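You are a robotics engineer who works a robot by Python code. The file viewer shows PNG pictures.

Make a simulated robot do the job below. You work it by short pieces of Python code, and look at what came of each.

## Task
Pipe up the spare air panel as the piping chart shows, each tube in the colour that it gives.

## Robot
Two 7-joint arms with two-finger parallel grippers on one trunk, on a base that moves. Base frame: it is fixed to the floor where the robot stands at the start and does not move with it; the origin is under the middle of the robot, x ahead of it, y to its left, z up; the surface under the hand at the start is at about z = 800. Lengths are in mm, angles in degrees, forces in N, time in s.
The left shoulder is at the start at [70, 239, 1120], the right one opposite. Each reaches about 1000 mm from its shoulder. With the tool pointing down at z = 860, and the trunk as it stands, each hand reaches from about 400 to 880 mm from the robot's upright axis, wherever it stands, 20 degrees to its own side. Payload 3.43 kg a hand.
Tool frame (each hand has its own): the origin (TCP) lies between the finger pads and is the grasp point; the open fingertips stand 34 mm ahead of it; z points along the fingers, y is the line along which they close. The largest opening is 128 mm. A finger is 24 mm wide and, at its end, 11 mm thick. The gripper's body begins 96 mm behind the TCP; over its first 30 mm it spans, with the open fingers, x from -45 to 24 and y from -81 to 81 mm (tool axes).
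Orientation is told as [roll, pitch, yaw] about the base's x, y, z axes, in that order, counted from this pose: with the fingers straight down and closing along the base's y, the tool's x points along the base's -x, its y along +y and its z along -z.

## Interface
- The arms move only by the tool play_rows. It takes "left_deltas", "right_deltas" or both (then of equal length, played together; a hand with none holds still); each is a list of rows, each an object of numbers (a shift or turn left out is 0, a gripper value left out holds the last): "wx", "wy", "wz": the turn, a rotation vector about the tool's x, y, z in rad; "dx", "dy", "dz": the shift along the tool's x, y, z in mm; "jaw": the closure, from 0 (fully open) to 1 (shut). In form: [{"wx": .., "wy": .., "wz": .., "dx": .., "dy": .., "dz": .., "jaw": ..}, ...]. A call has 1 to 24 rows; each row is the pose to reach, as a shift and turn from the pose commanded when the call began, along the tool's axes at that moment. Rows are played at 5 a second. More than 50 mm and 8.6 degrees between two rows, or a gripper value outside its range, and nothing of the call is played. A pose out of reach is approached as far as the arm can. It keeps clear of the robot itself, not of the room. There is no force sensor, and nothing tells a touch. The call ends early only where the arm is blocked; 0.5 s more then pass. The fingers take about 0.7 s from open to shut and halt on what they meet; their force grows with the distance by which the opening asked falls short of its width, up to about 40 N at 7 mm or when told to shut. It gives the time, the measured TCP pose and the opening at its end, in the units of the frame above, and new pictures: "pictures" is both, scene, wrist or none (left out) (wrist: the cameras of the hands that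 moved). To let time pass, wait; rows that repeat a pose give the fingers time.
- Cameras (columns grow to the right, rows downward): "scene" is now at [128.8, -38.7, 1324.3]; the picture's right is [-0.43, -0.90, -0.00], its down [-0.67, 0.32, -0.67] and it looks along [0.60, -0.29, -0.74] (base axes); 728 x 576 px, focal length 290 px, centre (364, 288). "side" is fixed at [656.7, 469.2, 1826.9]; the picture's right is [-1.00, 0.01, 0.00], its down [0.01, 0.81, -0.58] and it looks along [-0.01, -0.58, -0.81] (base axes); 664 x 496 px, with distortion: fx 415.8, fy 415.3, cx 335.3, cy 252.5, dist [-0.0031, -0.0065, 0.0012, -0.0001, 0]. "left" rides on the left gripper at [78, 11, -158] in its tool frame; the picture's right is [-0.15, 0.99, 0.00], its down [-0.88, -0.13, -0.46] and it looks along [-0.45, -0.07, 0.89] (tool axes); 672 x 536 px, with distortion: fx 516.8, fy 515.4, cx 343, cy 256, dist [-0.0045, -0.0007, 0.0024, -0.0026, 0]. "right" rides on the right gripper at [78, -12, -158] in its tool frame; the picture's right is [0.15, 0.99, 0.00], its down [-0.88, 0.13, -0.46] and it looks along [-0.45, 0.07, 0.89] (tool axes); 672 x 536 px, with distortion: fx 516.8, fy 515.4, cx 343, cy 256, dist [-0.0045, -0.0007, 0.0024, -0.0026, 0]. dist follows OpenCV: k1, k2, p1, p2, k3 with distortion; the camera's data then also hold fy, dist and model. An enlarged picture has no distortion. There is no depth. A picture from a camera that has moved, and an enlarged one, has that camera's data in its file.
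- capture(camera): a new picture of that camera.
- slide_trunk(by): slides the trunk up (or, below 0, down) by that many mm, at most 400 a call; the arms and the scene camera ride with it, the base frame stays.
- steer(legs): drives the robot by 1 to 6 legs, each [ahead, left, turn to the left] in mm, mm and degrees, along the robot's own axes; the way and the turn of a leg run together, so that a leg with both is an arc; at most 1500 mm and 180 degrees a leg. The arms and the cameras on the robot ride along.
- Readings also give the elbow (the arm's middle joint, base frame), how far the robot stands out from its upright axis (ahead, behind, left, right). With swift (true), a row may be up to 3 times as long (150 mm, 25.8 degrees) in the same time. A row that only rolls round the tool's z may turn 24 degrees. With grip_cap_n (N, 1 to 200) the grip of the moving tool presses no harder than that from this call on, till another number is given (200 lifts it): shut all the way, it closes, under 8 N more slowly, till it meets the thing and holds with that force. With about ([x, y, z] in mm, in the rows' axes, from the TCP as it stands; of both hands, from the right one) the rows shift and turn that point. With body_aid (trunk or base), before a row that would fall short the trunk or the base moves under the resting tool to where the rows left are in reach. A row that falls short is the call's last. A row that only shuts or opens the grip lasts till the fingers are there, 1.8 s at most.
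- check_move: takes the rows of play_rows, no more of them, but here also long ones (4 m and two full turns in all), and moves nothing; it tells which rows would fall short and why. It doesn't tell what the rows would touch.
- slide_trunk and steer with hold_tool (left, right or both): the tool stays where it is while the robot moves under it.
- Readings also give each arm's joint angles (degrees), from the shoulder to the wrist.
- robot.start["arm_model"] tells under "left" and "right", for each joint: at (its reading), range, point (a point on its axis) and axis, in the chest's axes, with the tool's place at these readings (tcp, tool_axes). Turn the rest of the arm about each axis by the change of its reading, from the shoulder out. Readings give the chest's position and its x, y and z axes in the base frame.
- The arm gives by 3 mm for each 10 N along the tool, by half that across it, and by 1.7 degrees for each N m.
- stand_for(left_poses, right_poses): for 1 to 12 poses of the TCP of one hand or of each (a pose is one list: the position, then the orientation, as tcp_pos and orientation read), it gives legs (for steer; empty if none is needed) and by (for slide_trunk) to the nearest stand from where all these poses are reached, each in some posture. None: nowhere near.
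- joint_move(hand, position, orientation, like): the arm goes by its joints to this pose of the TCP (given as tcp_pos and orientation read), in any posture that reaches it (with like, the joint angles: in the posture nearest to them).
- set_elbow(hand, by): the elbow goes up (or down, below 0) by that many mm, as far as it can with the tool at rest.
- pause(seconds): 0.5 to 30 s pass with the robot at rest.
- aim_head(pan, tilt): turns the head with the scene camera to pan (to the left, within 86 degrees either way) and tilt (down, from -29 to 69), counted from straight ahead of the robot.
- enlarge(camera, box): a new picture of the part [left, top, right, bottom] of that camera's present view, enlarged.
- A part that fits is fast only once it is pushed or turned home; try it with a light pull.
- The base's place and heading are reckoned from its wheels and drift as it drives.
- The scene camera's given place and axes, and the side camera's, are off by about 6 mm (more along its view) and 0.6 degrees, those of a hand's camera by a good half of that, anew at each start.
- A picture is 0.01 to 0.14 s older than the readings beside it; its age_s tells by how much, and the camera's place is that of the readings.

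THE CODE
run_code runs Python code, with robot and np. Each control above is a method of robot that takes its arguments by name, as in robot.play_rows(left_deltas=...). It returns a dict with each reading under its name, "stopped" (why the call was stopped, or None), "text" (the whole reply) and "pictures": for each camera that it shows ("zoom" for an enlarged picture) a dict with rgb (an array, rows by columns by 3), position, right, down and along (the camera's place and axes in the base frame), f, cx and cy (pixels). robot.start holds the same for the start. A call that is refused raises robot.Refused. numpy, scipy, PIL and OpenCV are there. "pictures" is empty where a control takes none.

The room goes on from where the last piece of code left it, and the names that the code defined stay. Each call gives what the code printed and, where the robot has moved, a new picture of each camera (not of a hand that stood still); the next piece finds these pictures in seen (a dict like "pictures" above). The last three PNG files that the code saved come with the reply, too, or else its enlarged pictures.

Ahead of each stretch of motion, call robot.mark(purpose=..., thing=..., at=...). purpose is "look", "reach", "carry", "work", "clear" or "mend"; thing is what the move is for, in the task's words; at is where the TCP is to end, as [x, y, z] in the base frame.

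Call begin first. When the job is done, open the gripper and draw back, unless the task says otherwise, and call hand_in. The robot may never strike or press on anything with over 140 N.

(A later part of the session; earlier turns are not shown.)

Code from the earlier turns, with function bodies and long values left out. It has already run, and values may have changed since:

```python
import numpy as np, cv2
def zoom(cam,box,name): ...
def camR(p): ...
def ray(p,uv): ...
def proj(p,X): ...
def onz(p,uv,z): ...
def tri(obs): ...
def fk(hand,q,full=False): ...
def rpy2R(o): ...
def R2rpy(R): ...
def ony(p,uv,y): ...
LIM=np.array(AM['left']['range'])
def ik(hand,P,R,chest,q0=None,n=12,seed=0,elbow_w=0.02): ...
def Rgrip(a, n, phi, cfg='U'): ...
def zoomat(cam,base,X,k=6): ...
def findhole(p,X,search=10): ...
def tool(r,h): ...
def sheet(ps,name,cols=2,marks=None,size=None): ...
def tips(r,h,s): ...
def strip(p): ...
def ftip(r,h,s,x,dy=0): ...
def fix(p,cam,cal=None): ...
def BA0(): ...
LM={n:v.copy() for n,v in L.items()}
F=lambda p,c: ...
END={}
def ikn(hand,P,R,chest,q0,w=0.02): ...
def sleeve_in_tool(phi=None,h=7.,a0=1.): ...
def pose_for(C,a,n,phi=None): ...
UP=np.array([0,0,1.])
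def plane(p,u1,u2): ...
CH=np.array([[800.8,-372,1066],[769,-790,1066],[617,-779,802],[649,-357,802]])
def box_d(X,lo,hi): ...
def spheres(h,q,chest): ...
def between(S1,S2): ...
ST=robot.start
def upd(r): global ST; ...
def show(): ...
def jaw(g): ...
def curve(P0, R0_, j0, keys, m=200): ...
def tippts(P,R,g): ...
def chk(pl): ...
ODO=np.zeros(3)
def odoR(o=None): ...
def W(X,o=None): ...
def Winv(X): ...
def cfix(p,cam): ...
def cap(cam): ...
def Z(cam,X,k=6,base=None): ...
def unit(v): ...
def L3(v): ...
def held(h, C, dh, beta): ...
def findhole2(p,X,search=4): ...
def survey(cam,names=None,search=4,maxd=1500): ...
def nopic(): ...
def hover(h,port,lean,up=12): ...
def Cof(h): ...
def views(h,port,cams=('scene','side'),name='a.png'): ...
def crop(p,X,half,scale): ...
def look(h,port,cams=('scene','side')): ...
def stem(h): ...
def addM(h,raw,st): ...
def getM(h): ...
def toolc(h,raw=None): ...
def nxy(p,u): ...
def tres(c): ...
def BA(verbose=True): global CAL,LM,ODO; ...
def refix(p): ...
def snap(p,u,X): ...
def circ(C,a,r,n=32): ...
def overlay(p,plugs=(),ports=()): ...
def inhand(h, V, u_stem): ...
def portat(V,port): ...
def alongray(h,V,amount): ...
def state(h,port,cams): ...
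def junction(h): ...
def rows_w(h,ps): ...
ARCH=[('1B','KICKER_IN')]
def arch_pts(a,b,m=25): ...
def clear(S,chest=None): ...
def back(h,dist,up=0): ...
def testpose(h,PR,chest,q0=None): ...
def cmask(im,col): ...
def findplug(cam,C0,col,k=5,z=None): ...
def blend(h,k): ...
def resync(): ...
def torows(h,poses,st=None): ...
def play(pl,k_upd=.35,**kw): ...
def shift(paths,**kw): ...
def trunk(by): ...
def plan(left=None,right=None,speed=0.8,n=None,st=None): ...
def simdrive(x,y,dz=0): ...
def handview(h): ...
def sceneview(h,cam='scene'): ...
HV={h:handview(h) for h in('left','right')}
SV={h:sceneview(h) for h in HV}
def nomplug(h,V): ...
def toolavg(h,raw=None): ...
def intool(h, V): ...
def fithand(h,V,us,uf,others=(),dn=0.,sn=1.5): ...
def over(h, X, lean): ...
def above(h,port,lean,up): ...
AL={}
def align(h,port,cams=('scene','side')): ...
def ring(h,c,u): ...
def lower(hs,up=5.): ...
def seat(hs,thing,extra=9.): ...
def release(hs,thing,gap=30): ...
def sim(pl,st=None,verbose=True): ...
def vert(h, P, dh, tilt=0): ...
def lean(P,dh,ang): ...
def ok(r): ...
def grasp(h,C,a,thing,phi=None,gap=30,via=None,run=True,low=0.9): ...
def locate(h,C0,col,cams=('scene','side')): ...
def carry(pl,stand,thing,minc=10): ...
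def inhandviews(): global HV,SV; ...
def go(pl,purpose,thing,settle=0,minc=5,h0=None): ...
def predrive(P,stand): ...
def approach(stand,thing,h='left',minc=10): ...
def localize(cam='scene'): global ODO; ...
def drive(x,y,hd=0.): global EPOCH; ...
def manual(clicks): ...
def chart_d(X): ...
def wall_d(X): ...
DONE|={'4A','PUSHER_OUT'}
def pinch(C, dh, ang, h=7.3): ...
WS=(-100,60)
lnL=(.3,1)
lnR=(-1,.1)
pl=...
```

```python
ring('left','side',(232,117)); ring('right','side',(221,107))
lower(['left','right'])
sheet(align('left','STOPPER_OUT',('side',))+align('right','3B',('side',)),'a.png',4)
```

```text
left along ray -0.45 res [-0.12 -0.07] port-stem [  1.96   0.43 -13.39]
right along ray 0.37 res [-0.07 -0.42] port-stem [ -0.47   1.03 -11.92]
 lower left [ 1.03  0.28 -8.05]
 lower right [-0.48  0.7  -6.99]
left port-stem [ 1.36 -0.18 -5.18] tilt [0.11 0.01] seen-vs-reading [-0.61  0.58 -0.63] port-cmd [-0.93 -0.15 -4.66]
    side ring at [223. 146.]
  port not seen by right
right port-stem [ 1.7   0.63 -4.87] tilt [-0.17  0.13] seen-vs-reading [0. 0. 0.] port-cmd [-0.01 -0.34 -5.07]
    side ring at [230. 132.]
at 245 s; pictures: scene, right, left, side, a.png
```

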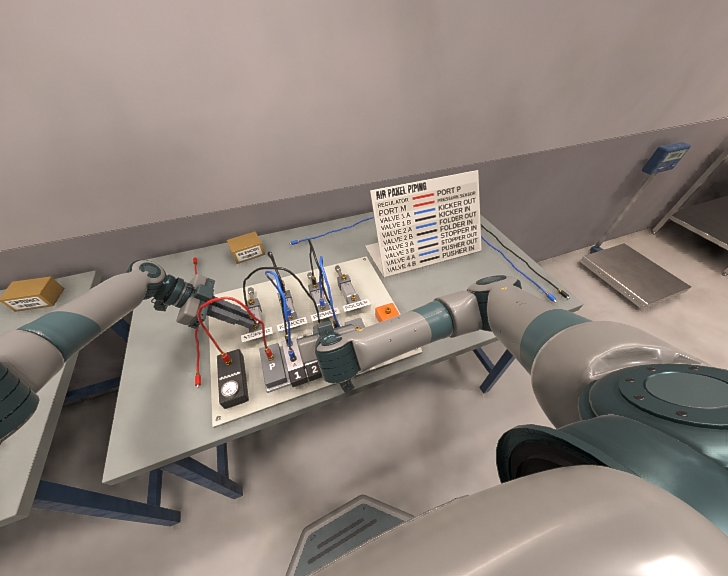

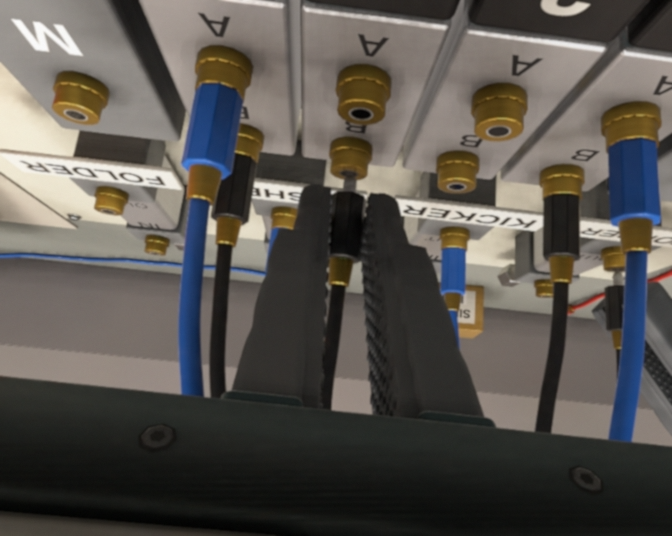

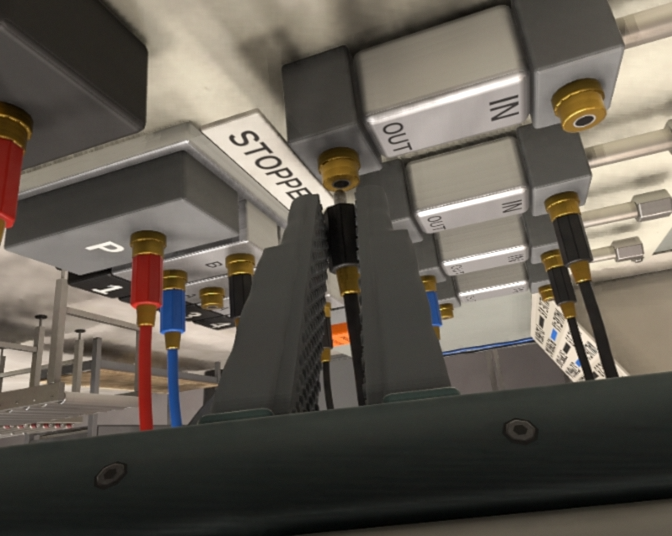

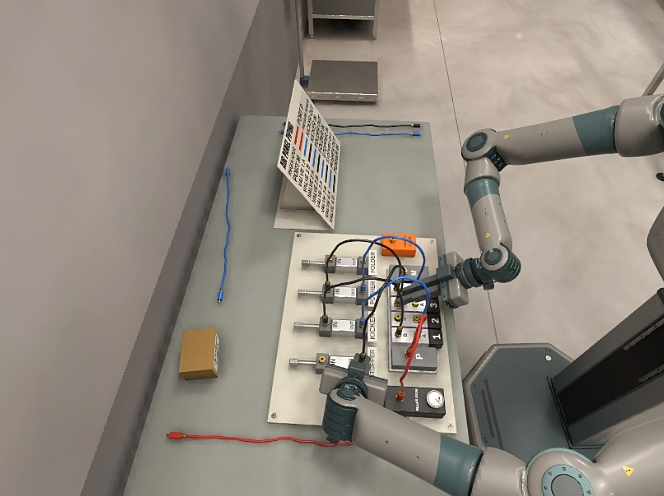

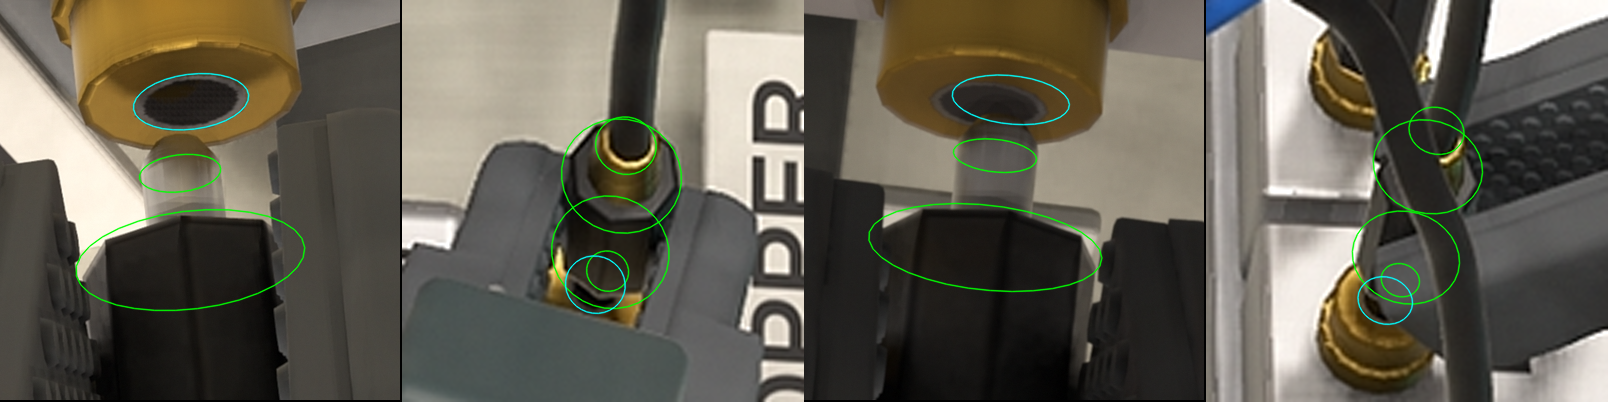

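```python
print(AL)
show()
```

```text
{'left': {'S': array([591.36,  93.43, 869.18]), 'aw': array([ 0.,  0., -1.]), 'X': array([592.72,  93.25, 864.  ]), 'ray': array([-0.31, -0.84, -0.45]), 'V': {'side': {'position': array([ 662.92,  470.16, 1828.28]), 'right': array([-1.  ,  0.02,  0.  ]), 'down': array([ 0.01,  0.81, -0.59]), 'along': array([-0.01, -0.59, -0.81]), 'f': 7475.400000000001, 'cx': -275.0, 'cy': -1666.1000000000001, 'age_s': 0.039, 'rgb': array([[[186, 178, 160],
        [186, 178, 160],
        [186, 177, 159],
        ...,
        [171, 163, 146],
        [171, 163, 146],
        [171, 163, 146]],

       [[186, 178, 160],
        [186, 178, 160],
        [186, 178, 160],
        ...,
        [171, 163, 146],
        [171, 163, 146],
        [171, 163, 146]],

       [[186, 178, 160],
        [187, 178, 160],
        [187, 178, 160],
        ...,
        [171, 163, 146],
        [171, 164, 146],
        [171, 164, 146]],

       ...,

       [[105, 111, 107],
        [105, 112, 108],
        [106, 112, 108],
        ...,
        [223, 214, 200],
        [224, 215, 201],
        [224, 215, 201]],

       [[103, 110, 106],
        [103, 110, 106],
        [103, 110, 106],
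        ...,
        [219, 209, 195],
        [218, 209, 195],
        [218, 209, 195]],

       [[102, 109, 105],
        [102, 109, 105],
        [103, 109, 105],
        ...,
        [218, 208, 194],
        [217, 208, 194],
        [216, 207, 193]]], shape=(402, 402, 3), dtype=uint8), 'raw': {'position': array([ 656.7,  469.2, 1826.9]), 'right': array([-1.  ,  0.01,  0.  ]), 'down': array([ 0.01,  0.81, -0.58]), 'along': array([-0.01, -0.58, -0.81]), 'f': 2491.8, 'cx': 172.0, 'cy': -374.7, 'age_s': 0.039}, 'cam': 'side'}}, 'cmd': array([593.64,  93.4 , 868.66])}, 'right': {'S': array([486.82, -70.54, 868.76]), 'aw': array([-0.,  0., -1.]), 'X': array([488.52, -69.91, 863.89]), 'ray': array([ 0.92, -0.03, -0.39]), 'V': {'side': {'position': array([ 662.92,  470.16, 1828.28]), 'right': array([-1.  ,  0.02,  0.  ]), 'down': array([ 0.01,  0.81, -0.59]), 'along': array([-0.01, -0.59, -0.81]), 'f': 7455.299999999999, 'cx': -934.6999999999999, 'cy': -569.9000000000001, 'age_s': 0.039, 'rgb': array([[[ 39,  76, 141],
        [ 39,  77, 142],
        [ 41,  79, 145],
        ...,
        [255, 253, 248],
        [255, 253, 248],
        [255, 253, 248]],

       [[ 40,  77, 142],
        [ 40,  78, 143],
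        [ 41,  80, 146],
        ...,
        [255, 253, 248],
        [255, 253, 248],
        [255, 253, 248]],

       [[ 42,  80, 145],
        [ 42,  80, 146],
        [ 42,  82, 148],
        ...,
        [255, 253, 248],
        [255, 253, 248],
        [255, 253, 248]],

       ...,

       [[134, 129, 118],
        [133, 128, 117],
        [130, 124, 114],
        ...,
        [239, 233, 228],
        [239, 233, 228],
        [239, 233, 228]],

       [[134, 128, 118],
        [133, 127, 117],
        [130, 124, 114],
        ...,
        [239, 233, 228],
        [239, 233, 228],
        [239, 233, 228]],

       [[134, 128, 118],
        [133, 127, 117],
        [130, 124, 114],
        ...,
        [240, 234, 229],
        [239, 233, 228],
        [239, 233, 228]]], shape=(402, 402, 3), dtype=uint8), 'raw': {'position': array([ 656.7,  469.2, 1826.9]), 'right': array([-1.  ,  0.01,  0.  ]), 'down': array([ 0.01,  0.81, -0.58]), 'along': array([-0.01, -0.58, -0.81]), 'f': 2485.1, 'cx': -45.9, 'cy': -8.3, 'age_s': 0.039}, 'cam': 'side'}}, 'cmd': array([488.53, -69.57, 868.96])}}
left [599.1 115.7 905.6] [   0.7  -42.9 -107.1] gap 13.1 q [ 67.  18. -86.  48. 121. -68. -92.] elb [ 345.  403. 1187.]
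right [460.8 -68.  905.7] [  0.8 -48.5  -6.1] gap 13.3 q [ 48.  34. -90. 121.  -0. -92.  94.] elb [ 247. -389. 1096.]
base [-103.2, 59.6, 0.4] chest [-100.5, 59.7, 1345.8] t 245.4
at 245 s; pictures: none, as the robot has not moved
```

```python
sheet(align('left','STOPPER_OUT')+align('right','3B'),'a.png',3)
```

```text
left port-stem [ 1.36 -0.18 -5.18] tilt [0.11 0.01] seen-vs-reading [-0.61  0.58 -0.63] port-cmd [-0.93 -0.15 -4.66]
    scene ring at [169. 136.]
    side ring at [223. 146.]
  port not seen by right
right port-stem [ 1.7   0.63 -4.87] tilt [-0.17  0.13] seen-vs-reading [0. 0. 0.] port-cmd [-0.01 -0.34 -5.07]
    scene ring at [197. 136.]
    side ring at [230. 132.]
at 245 s; pictures: a.png
```

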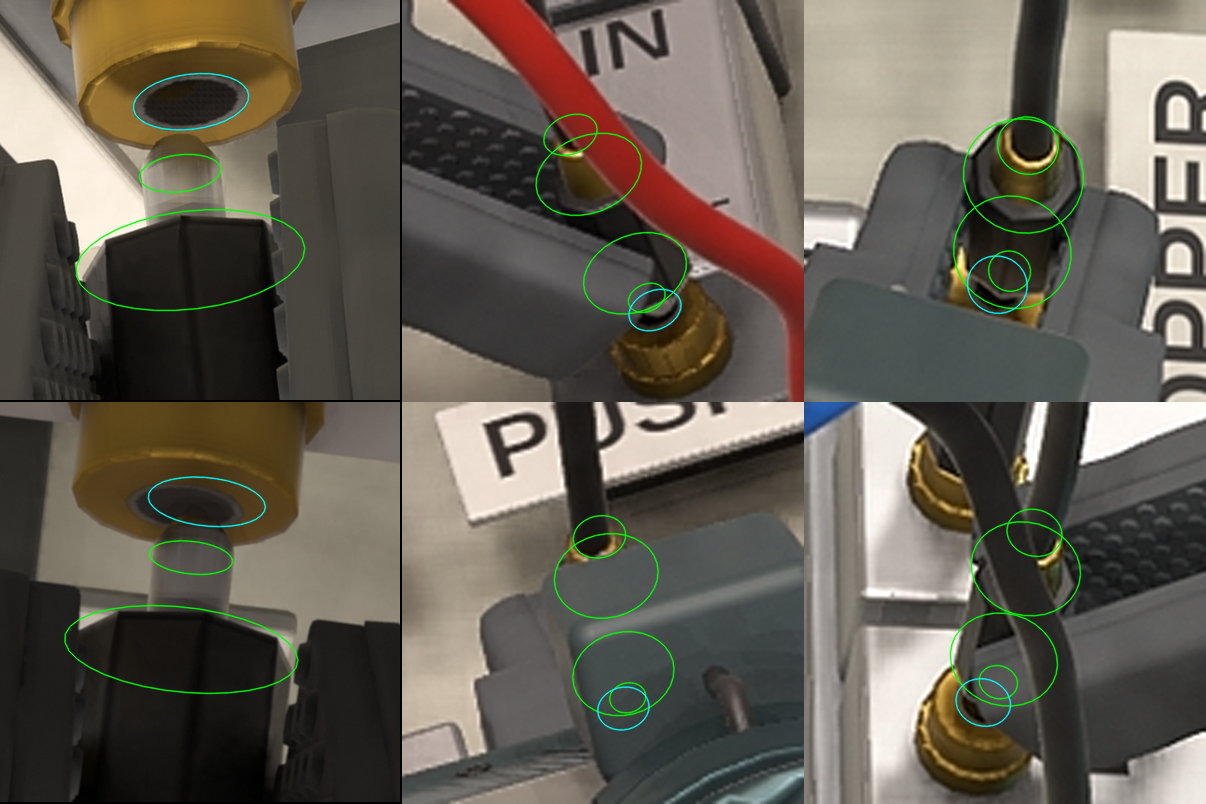

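```python
AL['right']['S']=AL['right']['X']-np.array([1.3,-0.8,-4.7])
sheet(seat(['left','right'],'black tube into valve 3 B and STOPPER OUT'),'a.png',2)
```

```text
seat left [ 0.44 -0.17 -0.  ] -11.7
 seat right [ 0.77 -0.61 -0.  ] -11.5
left measured-cmd [0.86 2.05 2.79] 13.1
right measured-cmd [-0.45  0.22  0.98] 13.3
at 247 s; pictures: scene, right, left, side, a.png
```

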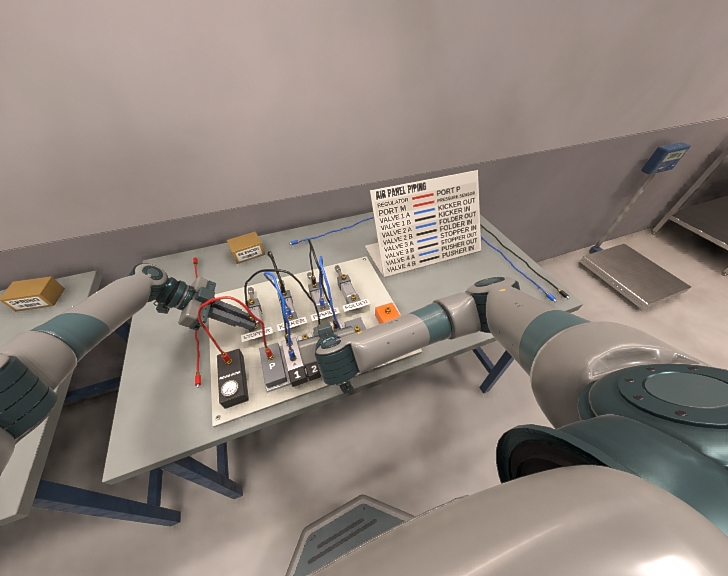

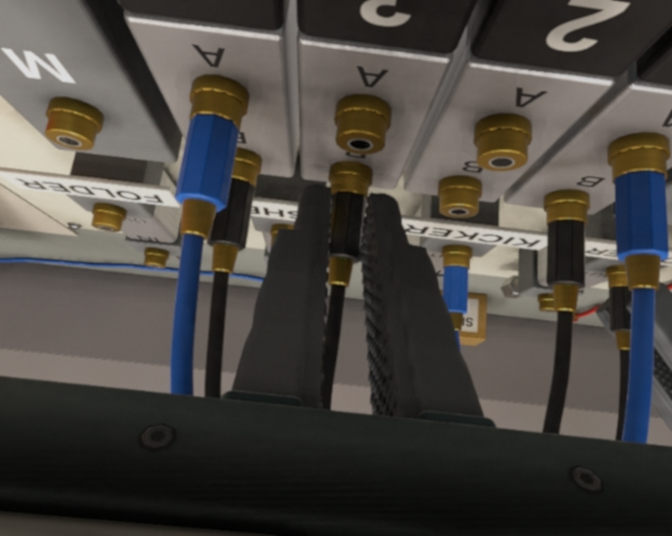

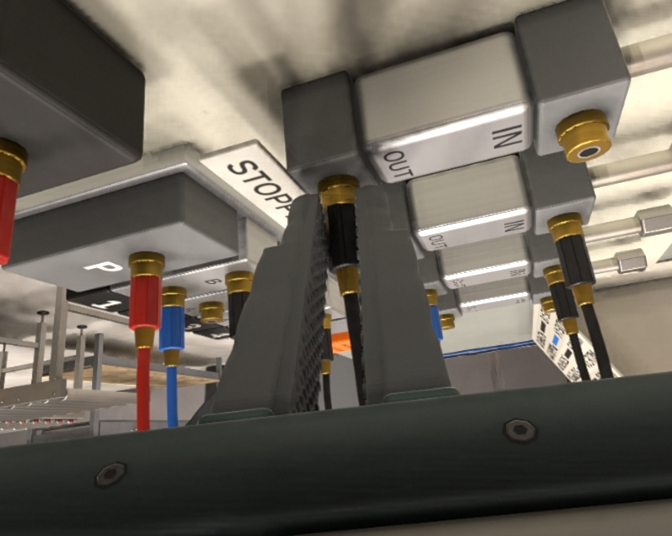

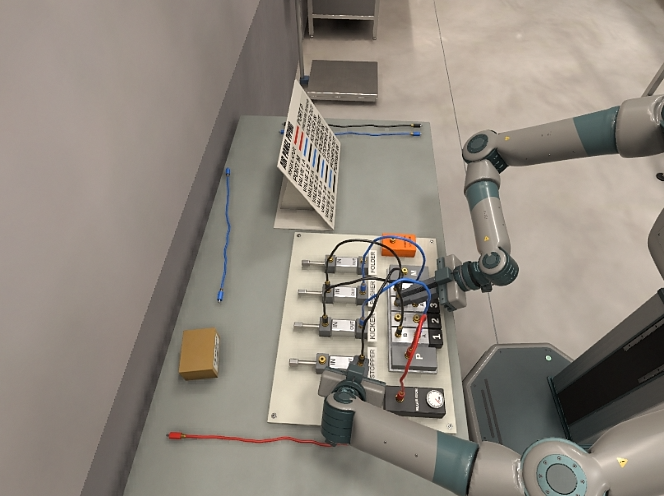

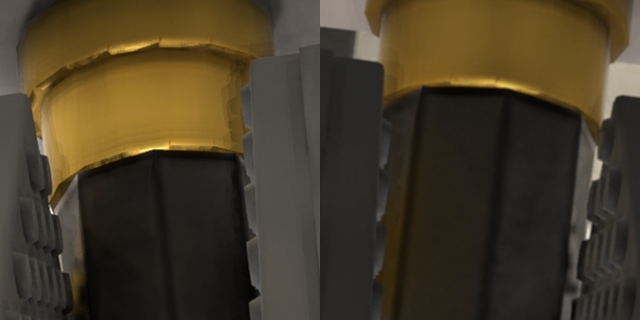

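```python
sheet(release(['left','right'],'black tube',gap=27),'a.png',2)
DONE|={'3B','STOPPER_OUT'}; ARCH.append(('3B','STOPPER_OUT'))
show()
```

```text
left [600.9 116.3 891.3] [   0.9  -42.9 -107.4] gap 27.2 q [ 66.  17. -85.  44. 121. -69. -95.] elb [ 344.  393. 1178.]
right [463.8 -67.3 894.9] [  1.1 -48.7  -6.5] gap 27.3 q [ 48.  33. -90. 119.  -1. -90.  95.] elb [ 244. -384. 1092.]
base [-103.1, 59.6, 0.4] chest [-100.9, 60.1, 1345.3] t 248.3
at 248 s; pictures: scene, right, left, side, a.png
```

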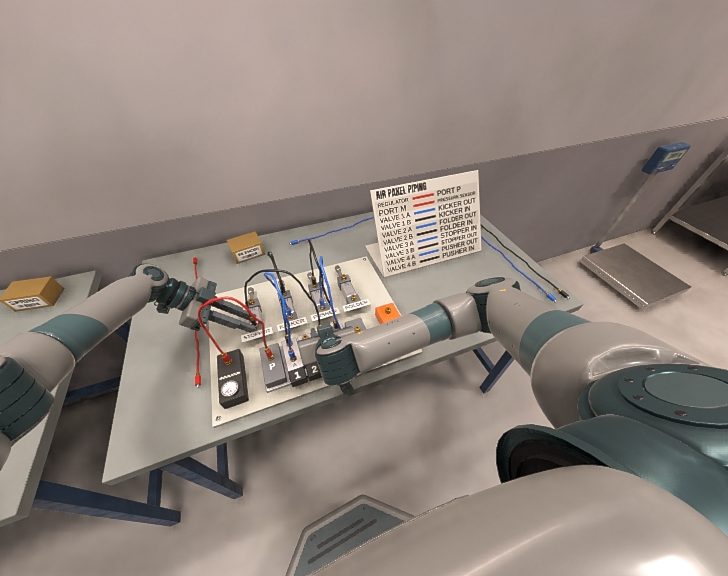

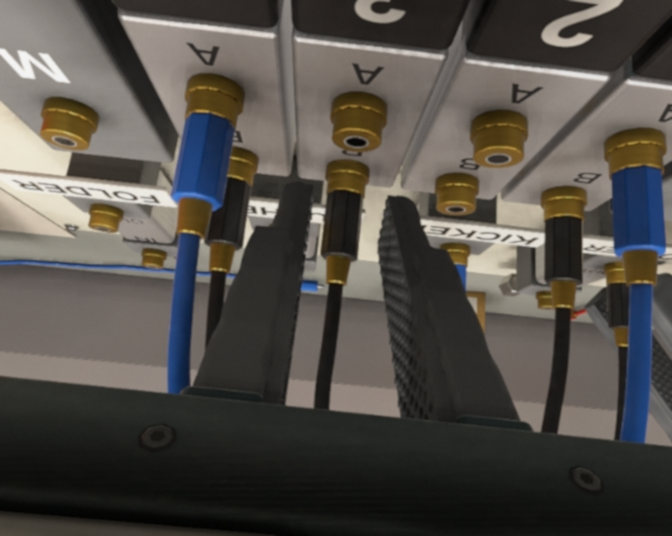

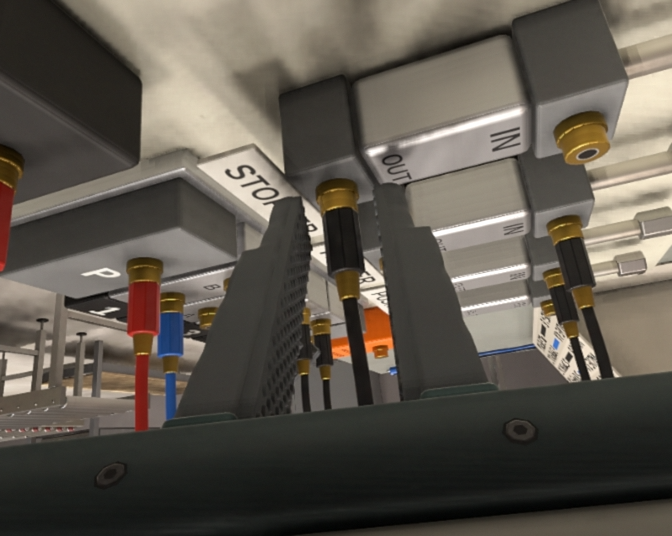

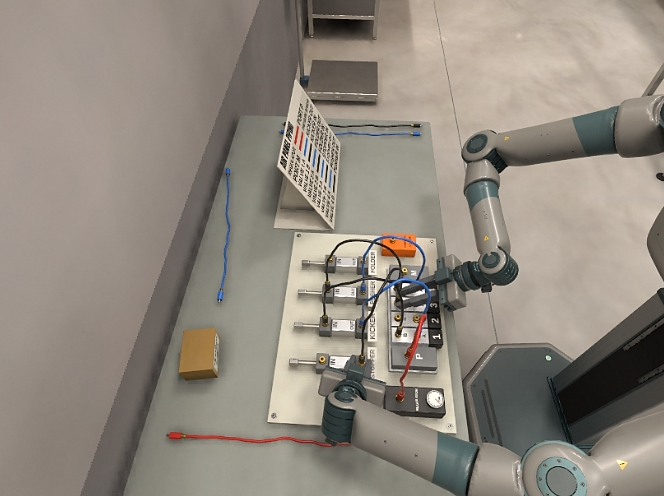

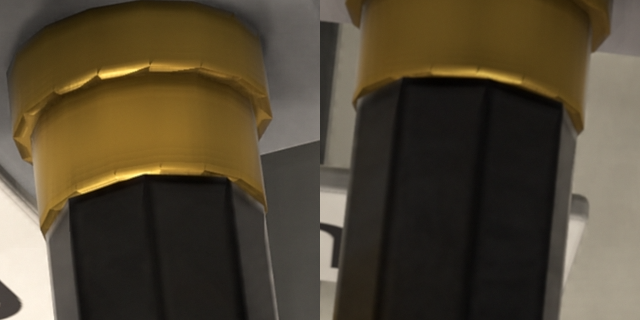

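```python
print(LIM); print({k:v for k,v in ST.items() if 'stand' in k or 'out' in k}); print(END.get('black4'), ODO)
print(CH)
for bx,by in[(-100,-850),(-60,-850),(-100,-750),(-30,-750),(-100,-950)]:
    ch=[bx,by,1345]
    testpose('left',pose_for(W([317,-877,808.3]),[-1,0,0],UP,48),ch,[60,10,-90,90,120,-90,-90])
    testpose('right',pose_for(W([827,-896,808.3]),[1,0,0],UP,42),ch,[60,20,-90,70,60,-80,-40])
```

```text
[[ -66.  170.]
 [ -23.  147.]
 [-147.  147.]
 [   2.  144.]
 [-164.  164.]
 [-115.  115.]
 [-172.  172.]]
{'stands out': [805.0, 299.0, 405.0, 513.0], "left joints allow a turn about the tool's z of": [80.0, -280.0], "right joints allow a turn about the tool's z of": [150.0, -320.0]}
[array([ 827.34, -895.57,  808.  ]), array([ 316.97, -877.21,  808.  ])] [ 3.51 -3.   -0.01]
[[ 800.8 -372.  1066. ]
 [ 769.  -790.  1066. ]
 [ 617.  -779.   802. ]
 [ 649.  -357.   802. ]]
left [-100. -850. 1345.] err 0.0 [  63.    5. -101.   65.  108.  -88.   59.] elb [ 347. -607. 1146.] {}
right [-100. -850. 1345.] err 13.1 [  62.  -10.  -97.   10.   42.  -23. -123.] elb [ 335. -985. 1150.] {'chart': 31, 'table': 65}
left [ -60. -850. 1345.] err 0.0 [  62.    7. -102.   75.  107.  -84.   65.] elb [ 384. -588. 1142.] {}
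right [ -60. -850. 1345.] err 0.0 [  65.    1. -105.   37.   29.  -35.  -99.] elb [  391. -1063.  1156.] {'chart': 28, 'table': 60}
left [-100. -750. 1345.] err 0.0 [ 59. -10. -95.  48. 103. -93.  58.] elb [ 324. -613. 1131.] {}
right [-100. -750. 1345.] err 0.0 [  62.    3.  -90.   22.   37.  -24. -125.] elb [ 346. -978. 1145.] {'chart': 28, 'table': 60}
left [ -30. -750. 1345.] err 0.0 [ 58.  -5. -98.  66. 103. -86.  70.] elb [ 394. -575. 1117.] {}
right [ -30. -750. 1345.] err 0.0 [  58.   18.  -87.   58.   17.  -42. -106.] elb [  391. -1089.  1126.] {'chart': 28, 'table': 60}
left [-100. -950. 1345.] err 0.0 [  65.   17. -104.   75.  108.  -86.   56.] elb [ 344. -617. 1161.] {}
right [-100. -950. 1345.] err 41.4 [  62.  -16.  -96.   10.   34.  -26. -114.] elb [  321. -1038.  1155.] {'chart': 45}
at 248 s; pictures: none, as the robot has not moved
```

```python
a=robot.enlarge(camera='scene',box=[440,300,560,420])['pictures']['zoom']; a=cfix(a,'scene')
b=robot.enlarge(camera='scene',box=[280,470,430,576])['pictures']['zoom']; b=cfix(b,'scene')
c=robot.enlarge(camera='side',box=[440,320,580,460])['pictures']['zoom']; c=cfix(c,'side')
from PIL import Image
for n,p in zip('abc',(a,b,c)): Image.fromarray(p['rgb']).save(n+'.png'); print(p['rgb'].shape)
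TA,TB,TC=a,b,c
```

```text
(576, 728, 3)
(576, 728, 3)
(498, 664, 3)
at 248 s; pictures: a.png, b.png, c.png
```

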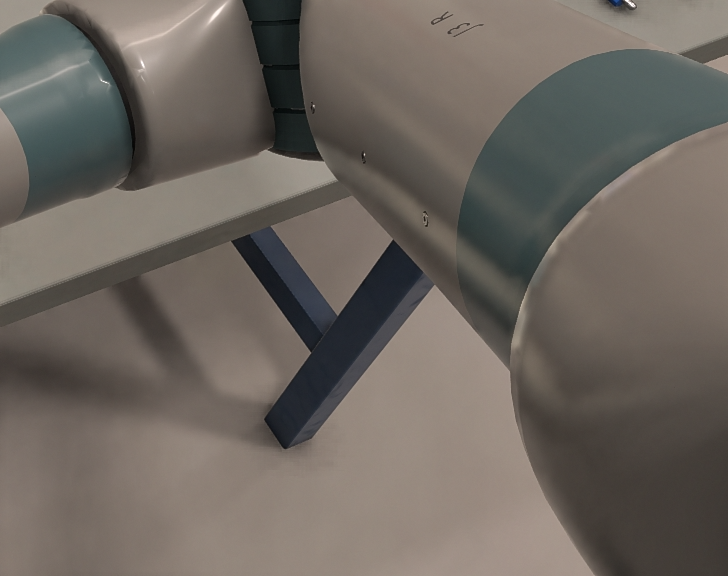

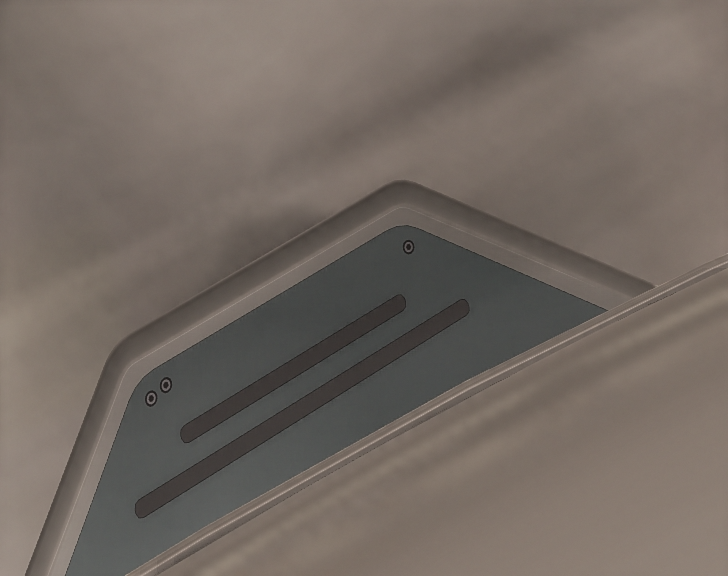

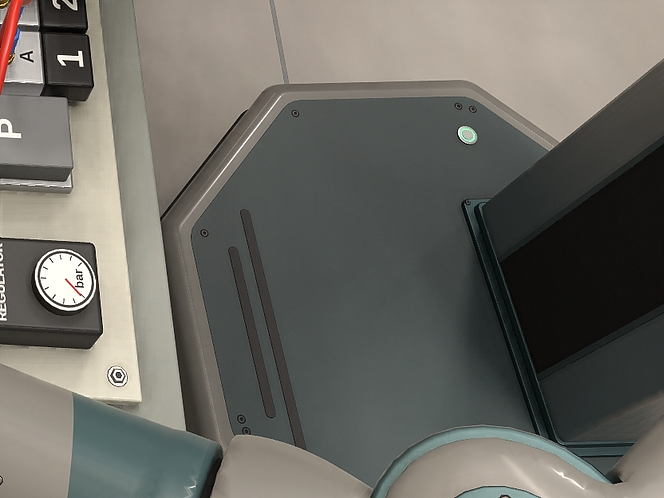

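```python
print('foot',onz(TA,(265,424),0),onz(TA,(287,449),0),onz(TA,(312,437),0))
for z in(150,200,250,300): print(z,onz(TB,(408,246),z),onz(TC,(204,232),z),'|',onz(TB,(402,180),z-30),onz(TC,(162,218),z-30))
print(ST['robot x, y, heading'])
```

```text
foot [ 350.23 -850.88   -0.  ] [ 316.55 -853.99    0.  ] [ 315.3  -889.39    0.  ]
150 [133.69 -43.02 150.  ] [ 88.69 -74.97 150.  ] | [177.89 -58.74 120.  ] [ 124.09 -101.9   120.  ]
200 [129.87 -40.7  200.  ] [105.8  -58.73 200.  ] | [172.6  -55.93 170.  ] [139.86 -85.15 170.  ]
250 [126.06 -38.38 250.  ] [122.9  -42.49 250.  ] | [167.32 -53.11 220.  ] [155.63 -68.41 220.  ]
300 [122.24 -36.07 300.  ] [140.01 -26.25 300.  ] | [162.04 -50.29 270.  ] [171.4  -51.66 270.  ]
[-103.1, 59.6, 0.4]
at 248 s; pictures: none, as the robot has not moved
```

```python
J=jaw(30)
Lk=[(*back('left',45),None),(*lean([625,172,1020],(.3,1),42),None),(*lean([595,175,1165],(-.1,1),42),J),(*lean([440,110,1170],(-1,.7),22),J),(*lean([290,0,1090],(-1,0),-10),J)]
Rk=[(*back('right',45),None),(*lean([385,-66,975],(-1,.1),38),None),(*lean([350,-130,1040],(-1,-.2),18),J),(*lean([370,-280,1080],(-1,-1),4),J),(*lean([430,-370,1090],(0,-1),0),J)]
pl=plan(left=Lk,right=Rk); w=sim(pl); r=chk(pl)
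```

```text
sim left 25 {'tip_panel': (3.0, 0), 'f_3B': (13.0, 0), 'REG': (25.0, 0)} [ 93.   8. -97. 115. 100. -80. 105.]
 sim right 25 {'lim': (1.0, 6), 'tip_panel': (8.0, 0), 'f_4B': (17.0, 0), 'f_4A': (11.0, 1), 'f_3B': (15.0, 0), '1A': (27.0, 0), '4A': (29.0, 0)} [ 77.  68. -77. 109.  86. -93. -50.]
 check: every row is in reach
at 248 s; pictures: scene, side
```

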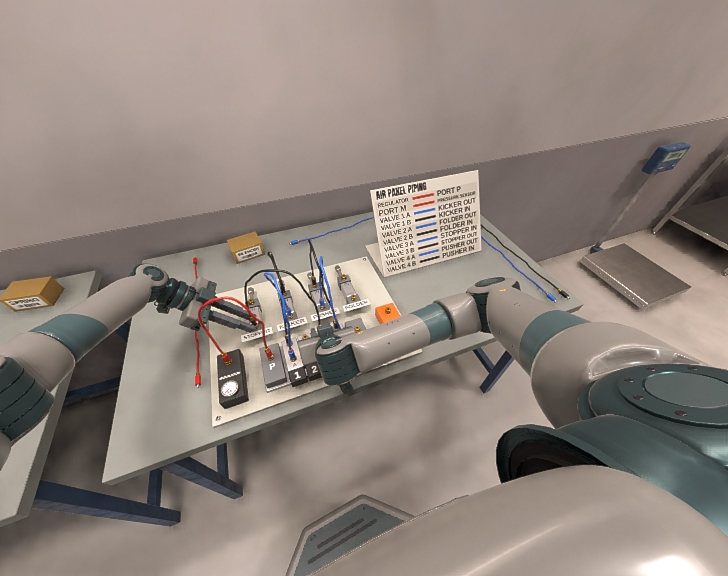

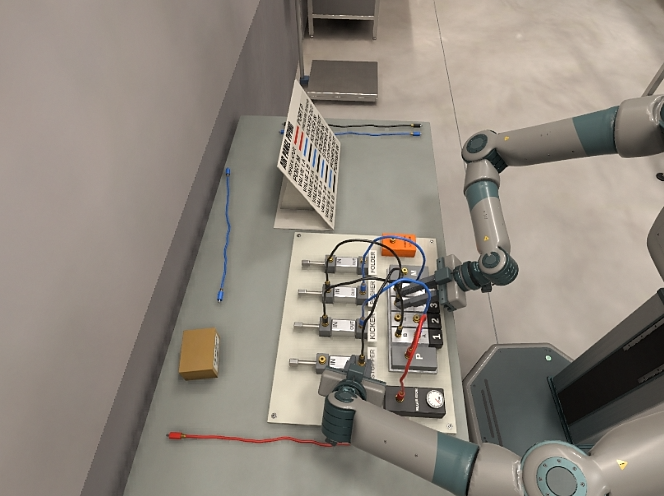

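```python
Rk=[(*back('right',40),None),(*lean([392,-66,945],(-1,.1),32),None),(*lean([352,-120,1010],(-1,-.2),8),J),(*lean([370,-280,1070],(-1,-1),0),J),(*lean([430,-370,1090],(0,-1),0),J)]
pl=plan(left=Lk,right=Rk); w=sim(pl)
if w[('right','lim')][0]>=4:
    go(pl,'clear','black tube'); show()
    print(simdrive(-50,-760))
```

```text
sim left 26 {'tip_panel': (3.0, 0), 'f_REG': (34.0, 15), 'f_3B': (13.0, 0), 'REG': (25.0, 0)} [ 93.   8. -97. 115. 100. -80. 105.]
 sim right 26 {'tip_panel': (8.0, 0), 'f_4B': (16.0, 0), 'f_4A': (11.0, 1), 'f_3B': (14.0, 0), '1A': (26.0, 0), '4A': (28.0, 0)} [ 78.  68. -79. 109.  86. -92. -50.]
 sim left 26 {'tip_panel': (3.0, 0), 'f_REG': (34.0, 15), 'f_3B': (13.0, 0), 'REG': (25.0, 0)} [ 93.   8. -97. 115. 100. -80. 105.]
 sim right 26 {'tip_panel': (8.0, 0), 'f_4B': (16.0, 0), 'f_4A': (11.0, 1), 'f_3B': (14.0, 0), '1A': (26.0, 0), '4A': (28.0, 0)} [ 78.  68. -79. 109.  86. -92. -50.]
 check: every row is in reach
  left err [-0.9  0.3 -0.5] 0.3 gap 30.2
  right err [-1.   1.  -0.1] 0.24 gap 29.3
left [ 289.1    0.3 1089.5] [ 0.  10.  -0.3] gap 30.2 q [ 101.    7. -105.  116.  104.  -70.  103.] elb [ 386.  322. 1421.]
right [ 429.  -369.  1089.9] [ 0.2 -0.1 89.9] gap 29.3 q [ 69.  68. -66. 110.  84. -97. -49.] elb [ 151. -564. 1292.]
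base [-103.2, 59.6, 0.4] chest [-102.0, 57.5, 1346.0] t 255.3
 drive {}
110
at 255 s; pictures: scene, right, left, side
```

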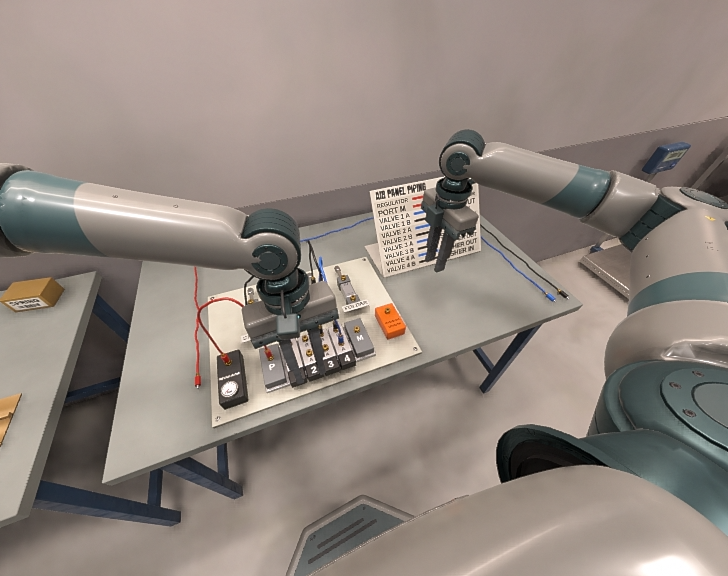

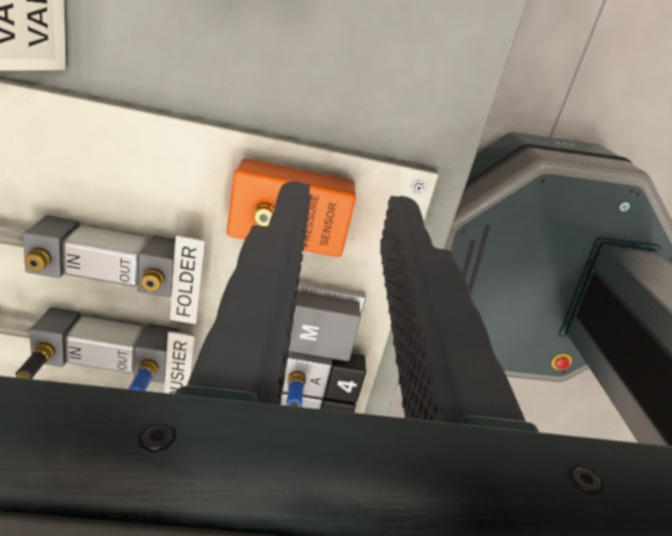

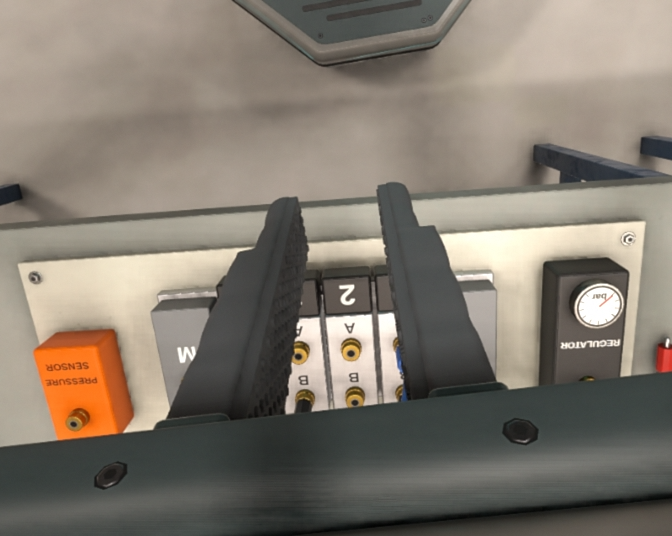

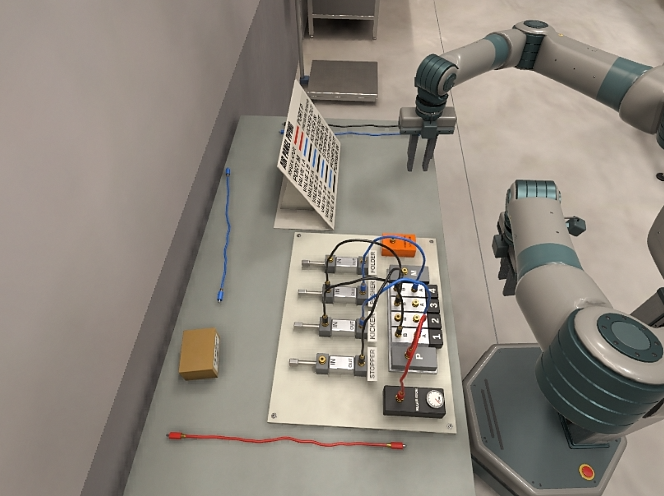

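```python
ps=cfix(seen['side'],'side'); pc=cfix(seen['scene'],'scene')
A=[onz(ps,(378,101),0),onz(ps,(308,101),0),onz(pc,(660,312),0),onz(pc,(577,266),0)]; print(A)
assert max(a[1] for a in A)<-1550
approach((-50,-760),'black tube'); show()
```

```text
[array([  298.64, -2246.  ,     0.  ]), array([  817.75, -2253.5 ,     0.  ]), array([  247.6 , -2320.66,     0.  ]), array([  800.91, -2203.99,     0.  ])]
 drive {}
 base [-49.2, -782.6, 1.0]
 odo [  2.54 -15.77  -0.01] n 3 res max 0.11
left [ 346.3 -834.8 1087.8] [-0.1  9.9  0.4] gap 30.2 q [ 101.    7. -105.  116.  104.  -70.  103.] elb [ 439. -510. 1419.]
right [  491.9 -1203.2  1089.3] [ 0.1 -0.1 90.6] gap 29.3 q [ 69.  68. -66. 110.  84. -97. -49.] elb [  215. -1400.  1295.]
base [-49.2, -782.6, 1.0] chest [-45.1, -782.4, 1346.8] t 260.3
at 260 s; pictures: scene, right, left, side, 1162_zoom.png, 1163_zoom.png, 1164_zoom.png
```

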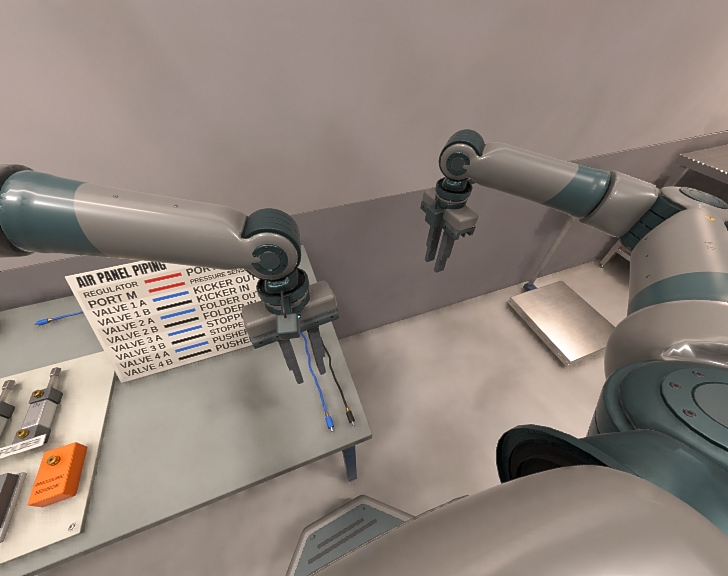

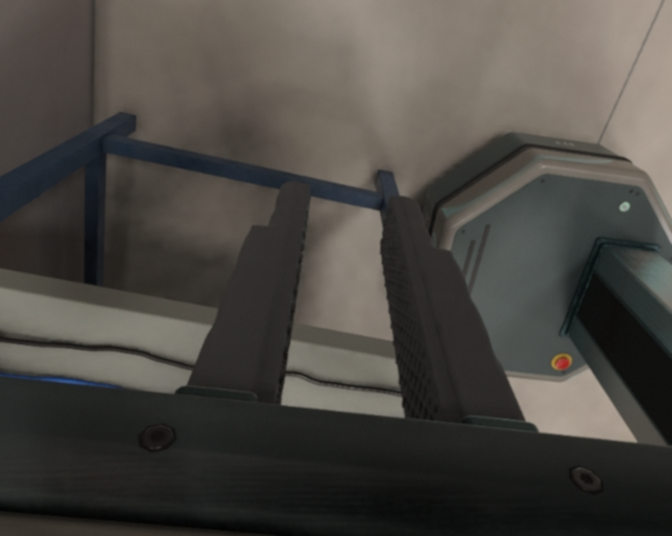

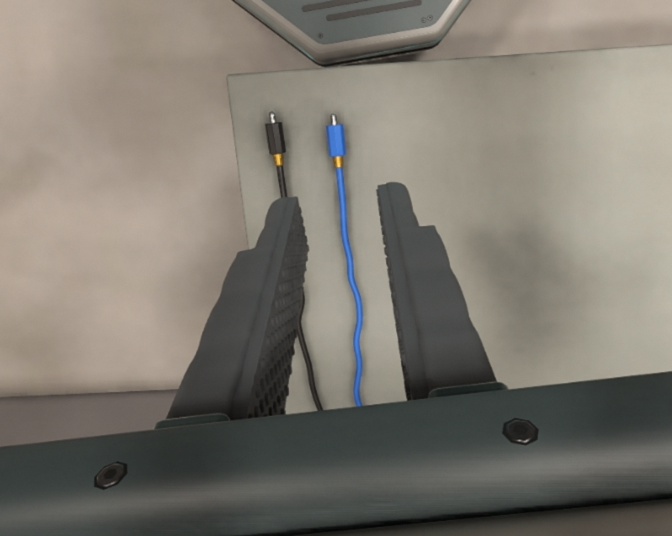

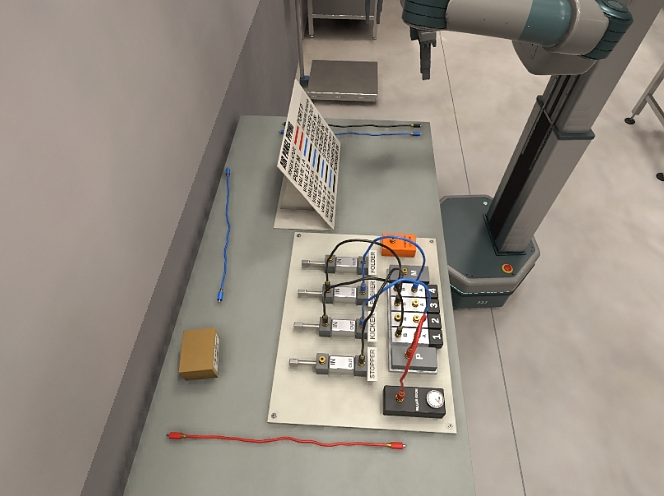

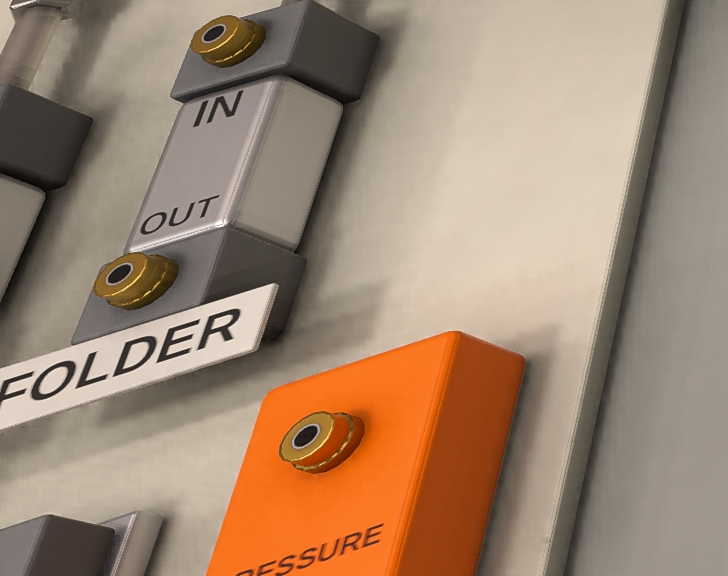

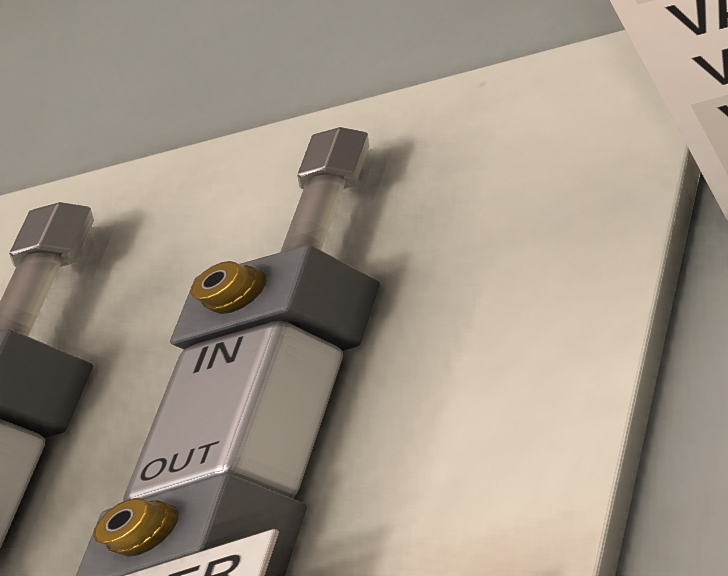

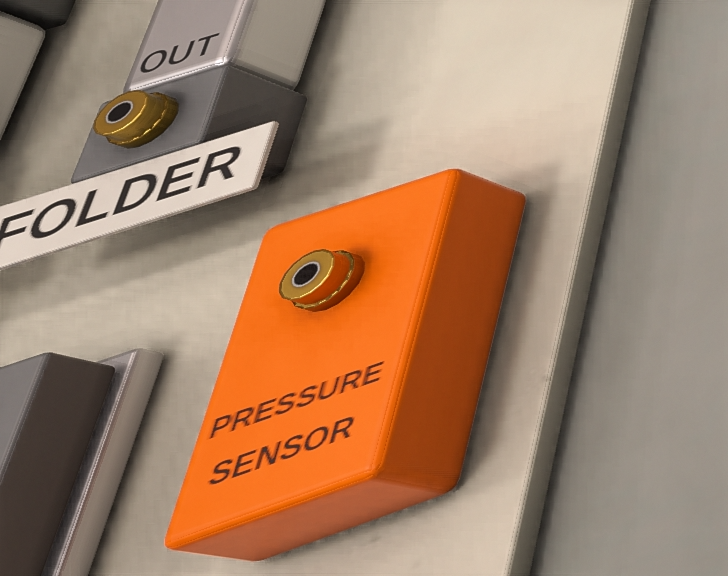

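```python
C0=W([317,-877,808.3])
PV=[crop(Z('left',C0),C0,200,1),crop(Z('scene',C0),C0,100,2)]
sheet(PV,'a.png',2); print(C0,[p['rgb'].shape for p in PV])
```

```text
[ 319.44 -892.74  808.3 ] [(400, 400, 3), (400, 400, 3)]
at 260 s; pictures: a.png
```

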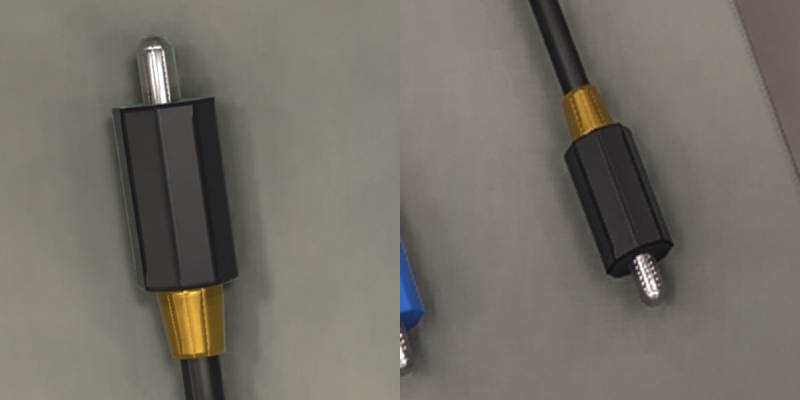

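```python
C,a=manual([(PV[0],(154,52),(199,357)),(PV[1],(251.5,291),(179,92))]); print(C,a)
sheet([overlay(p,[(C,a)]) for p in PV],'a.png',2)
via=[(*pose_for(C+UP*150,a,UP,66),jaw(30)),(*pose_for(C+UP*65,a,UP,50),jaw(30))]
w=grasp('left',C,a,'black tube',phi=48,via=via,run=False)
```

```text
[ 298.22 -895.68  808.3 ] [ 341.52 -896.99  808.3 ] 43.3 [-1.    0.03  0.  ]
   [ 299.12 -895.05  808.3 ] [ 342.02 -896.79  808.3 ] 42.9 [-1.    0.04  0.  ]
[ 318.72 -896.08  808.3 ] [-1.    0.04  0.  ]
 sim left 12 {'tipz': (800.4, 10)} [  63.   -5. -106.   65.  111.  -82.   65.]
 check: every row is in reach
at 260 s; pictures: scene, side, a.png
```

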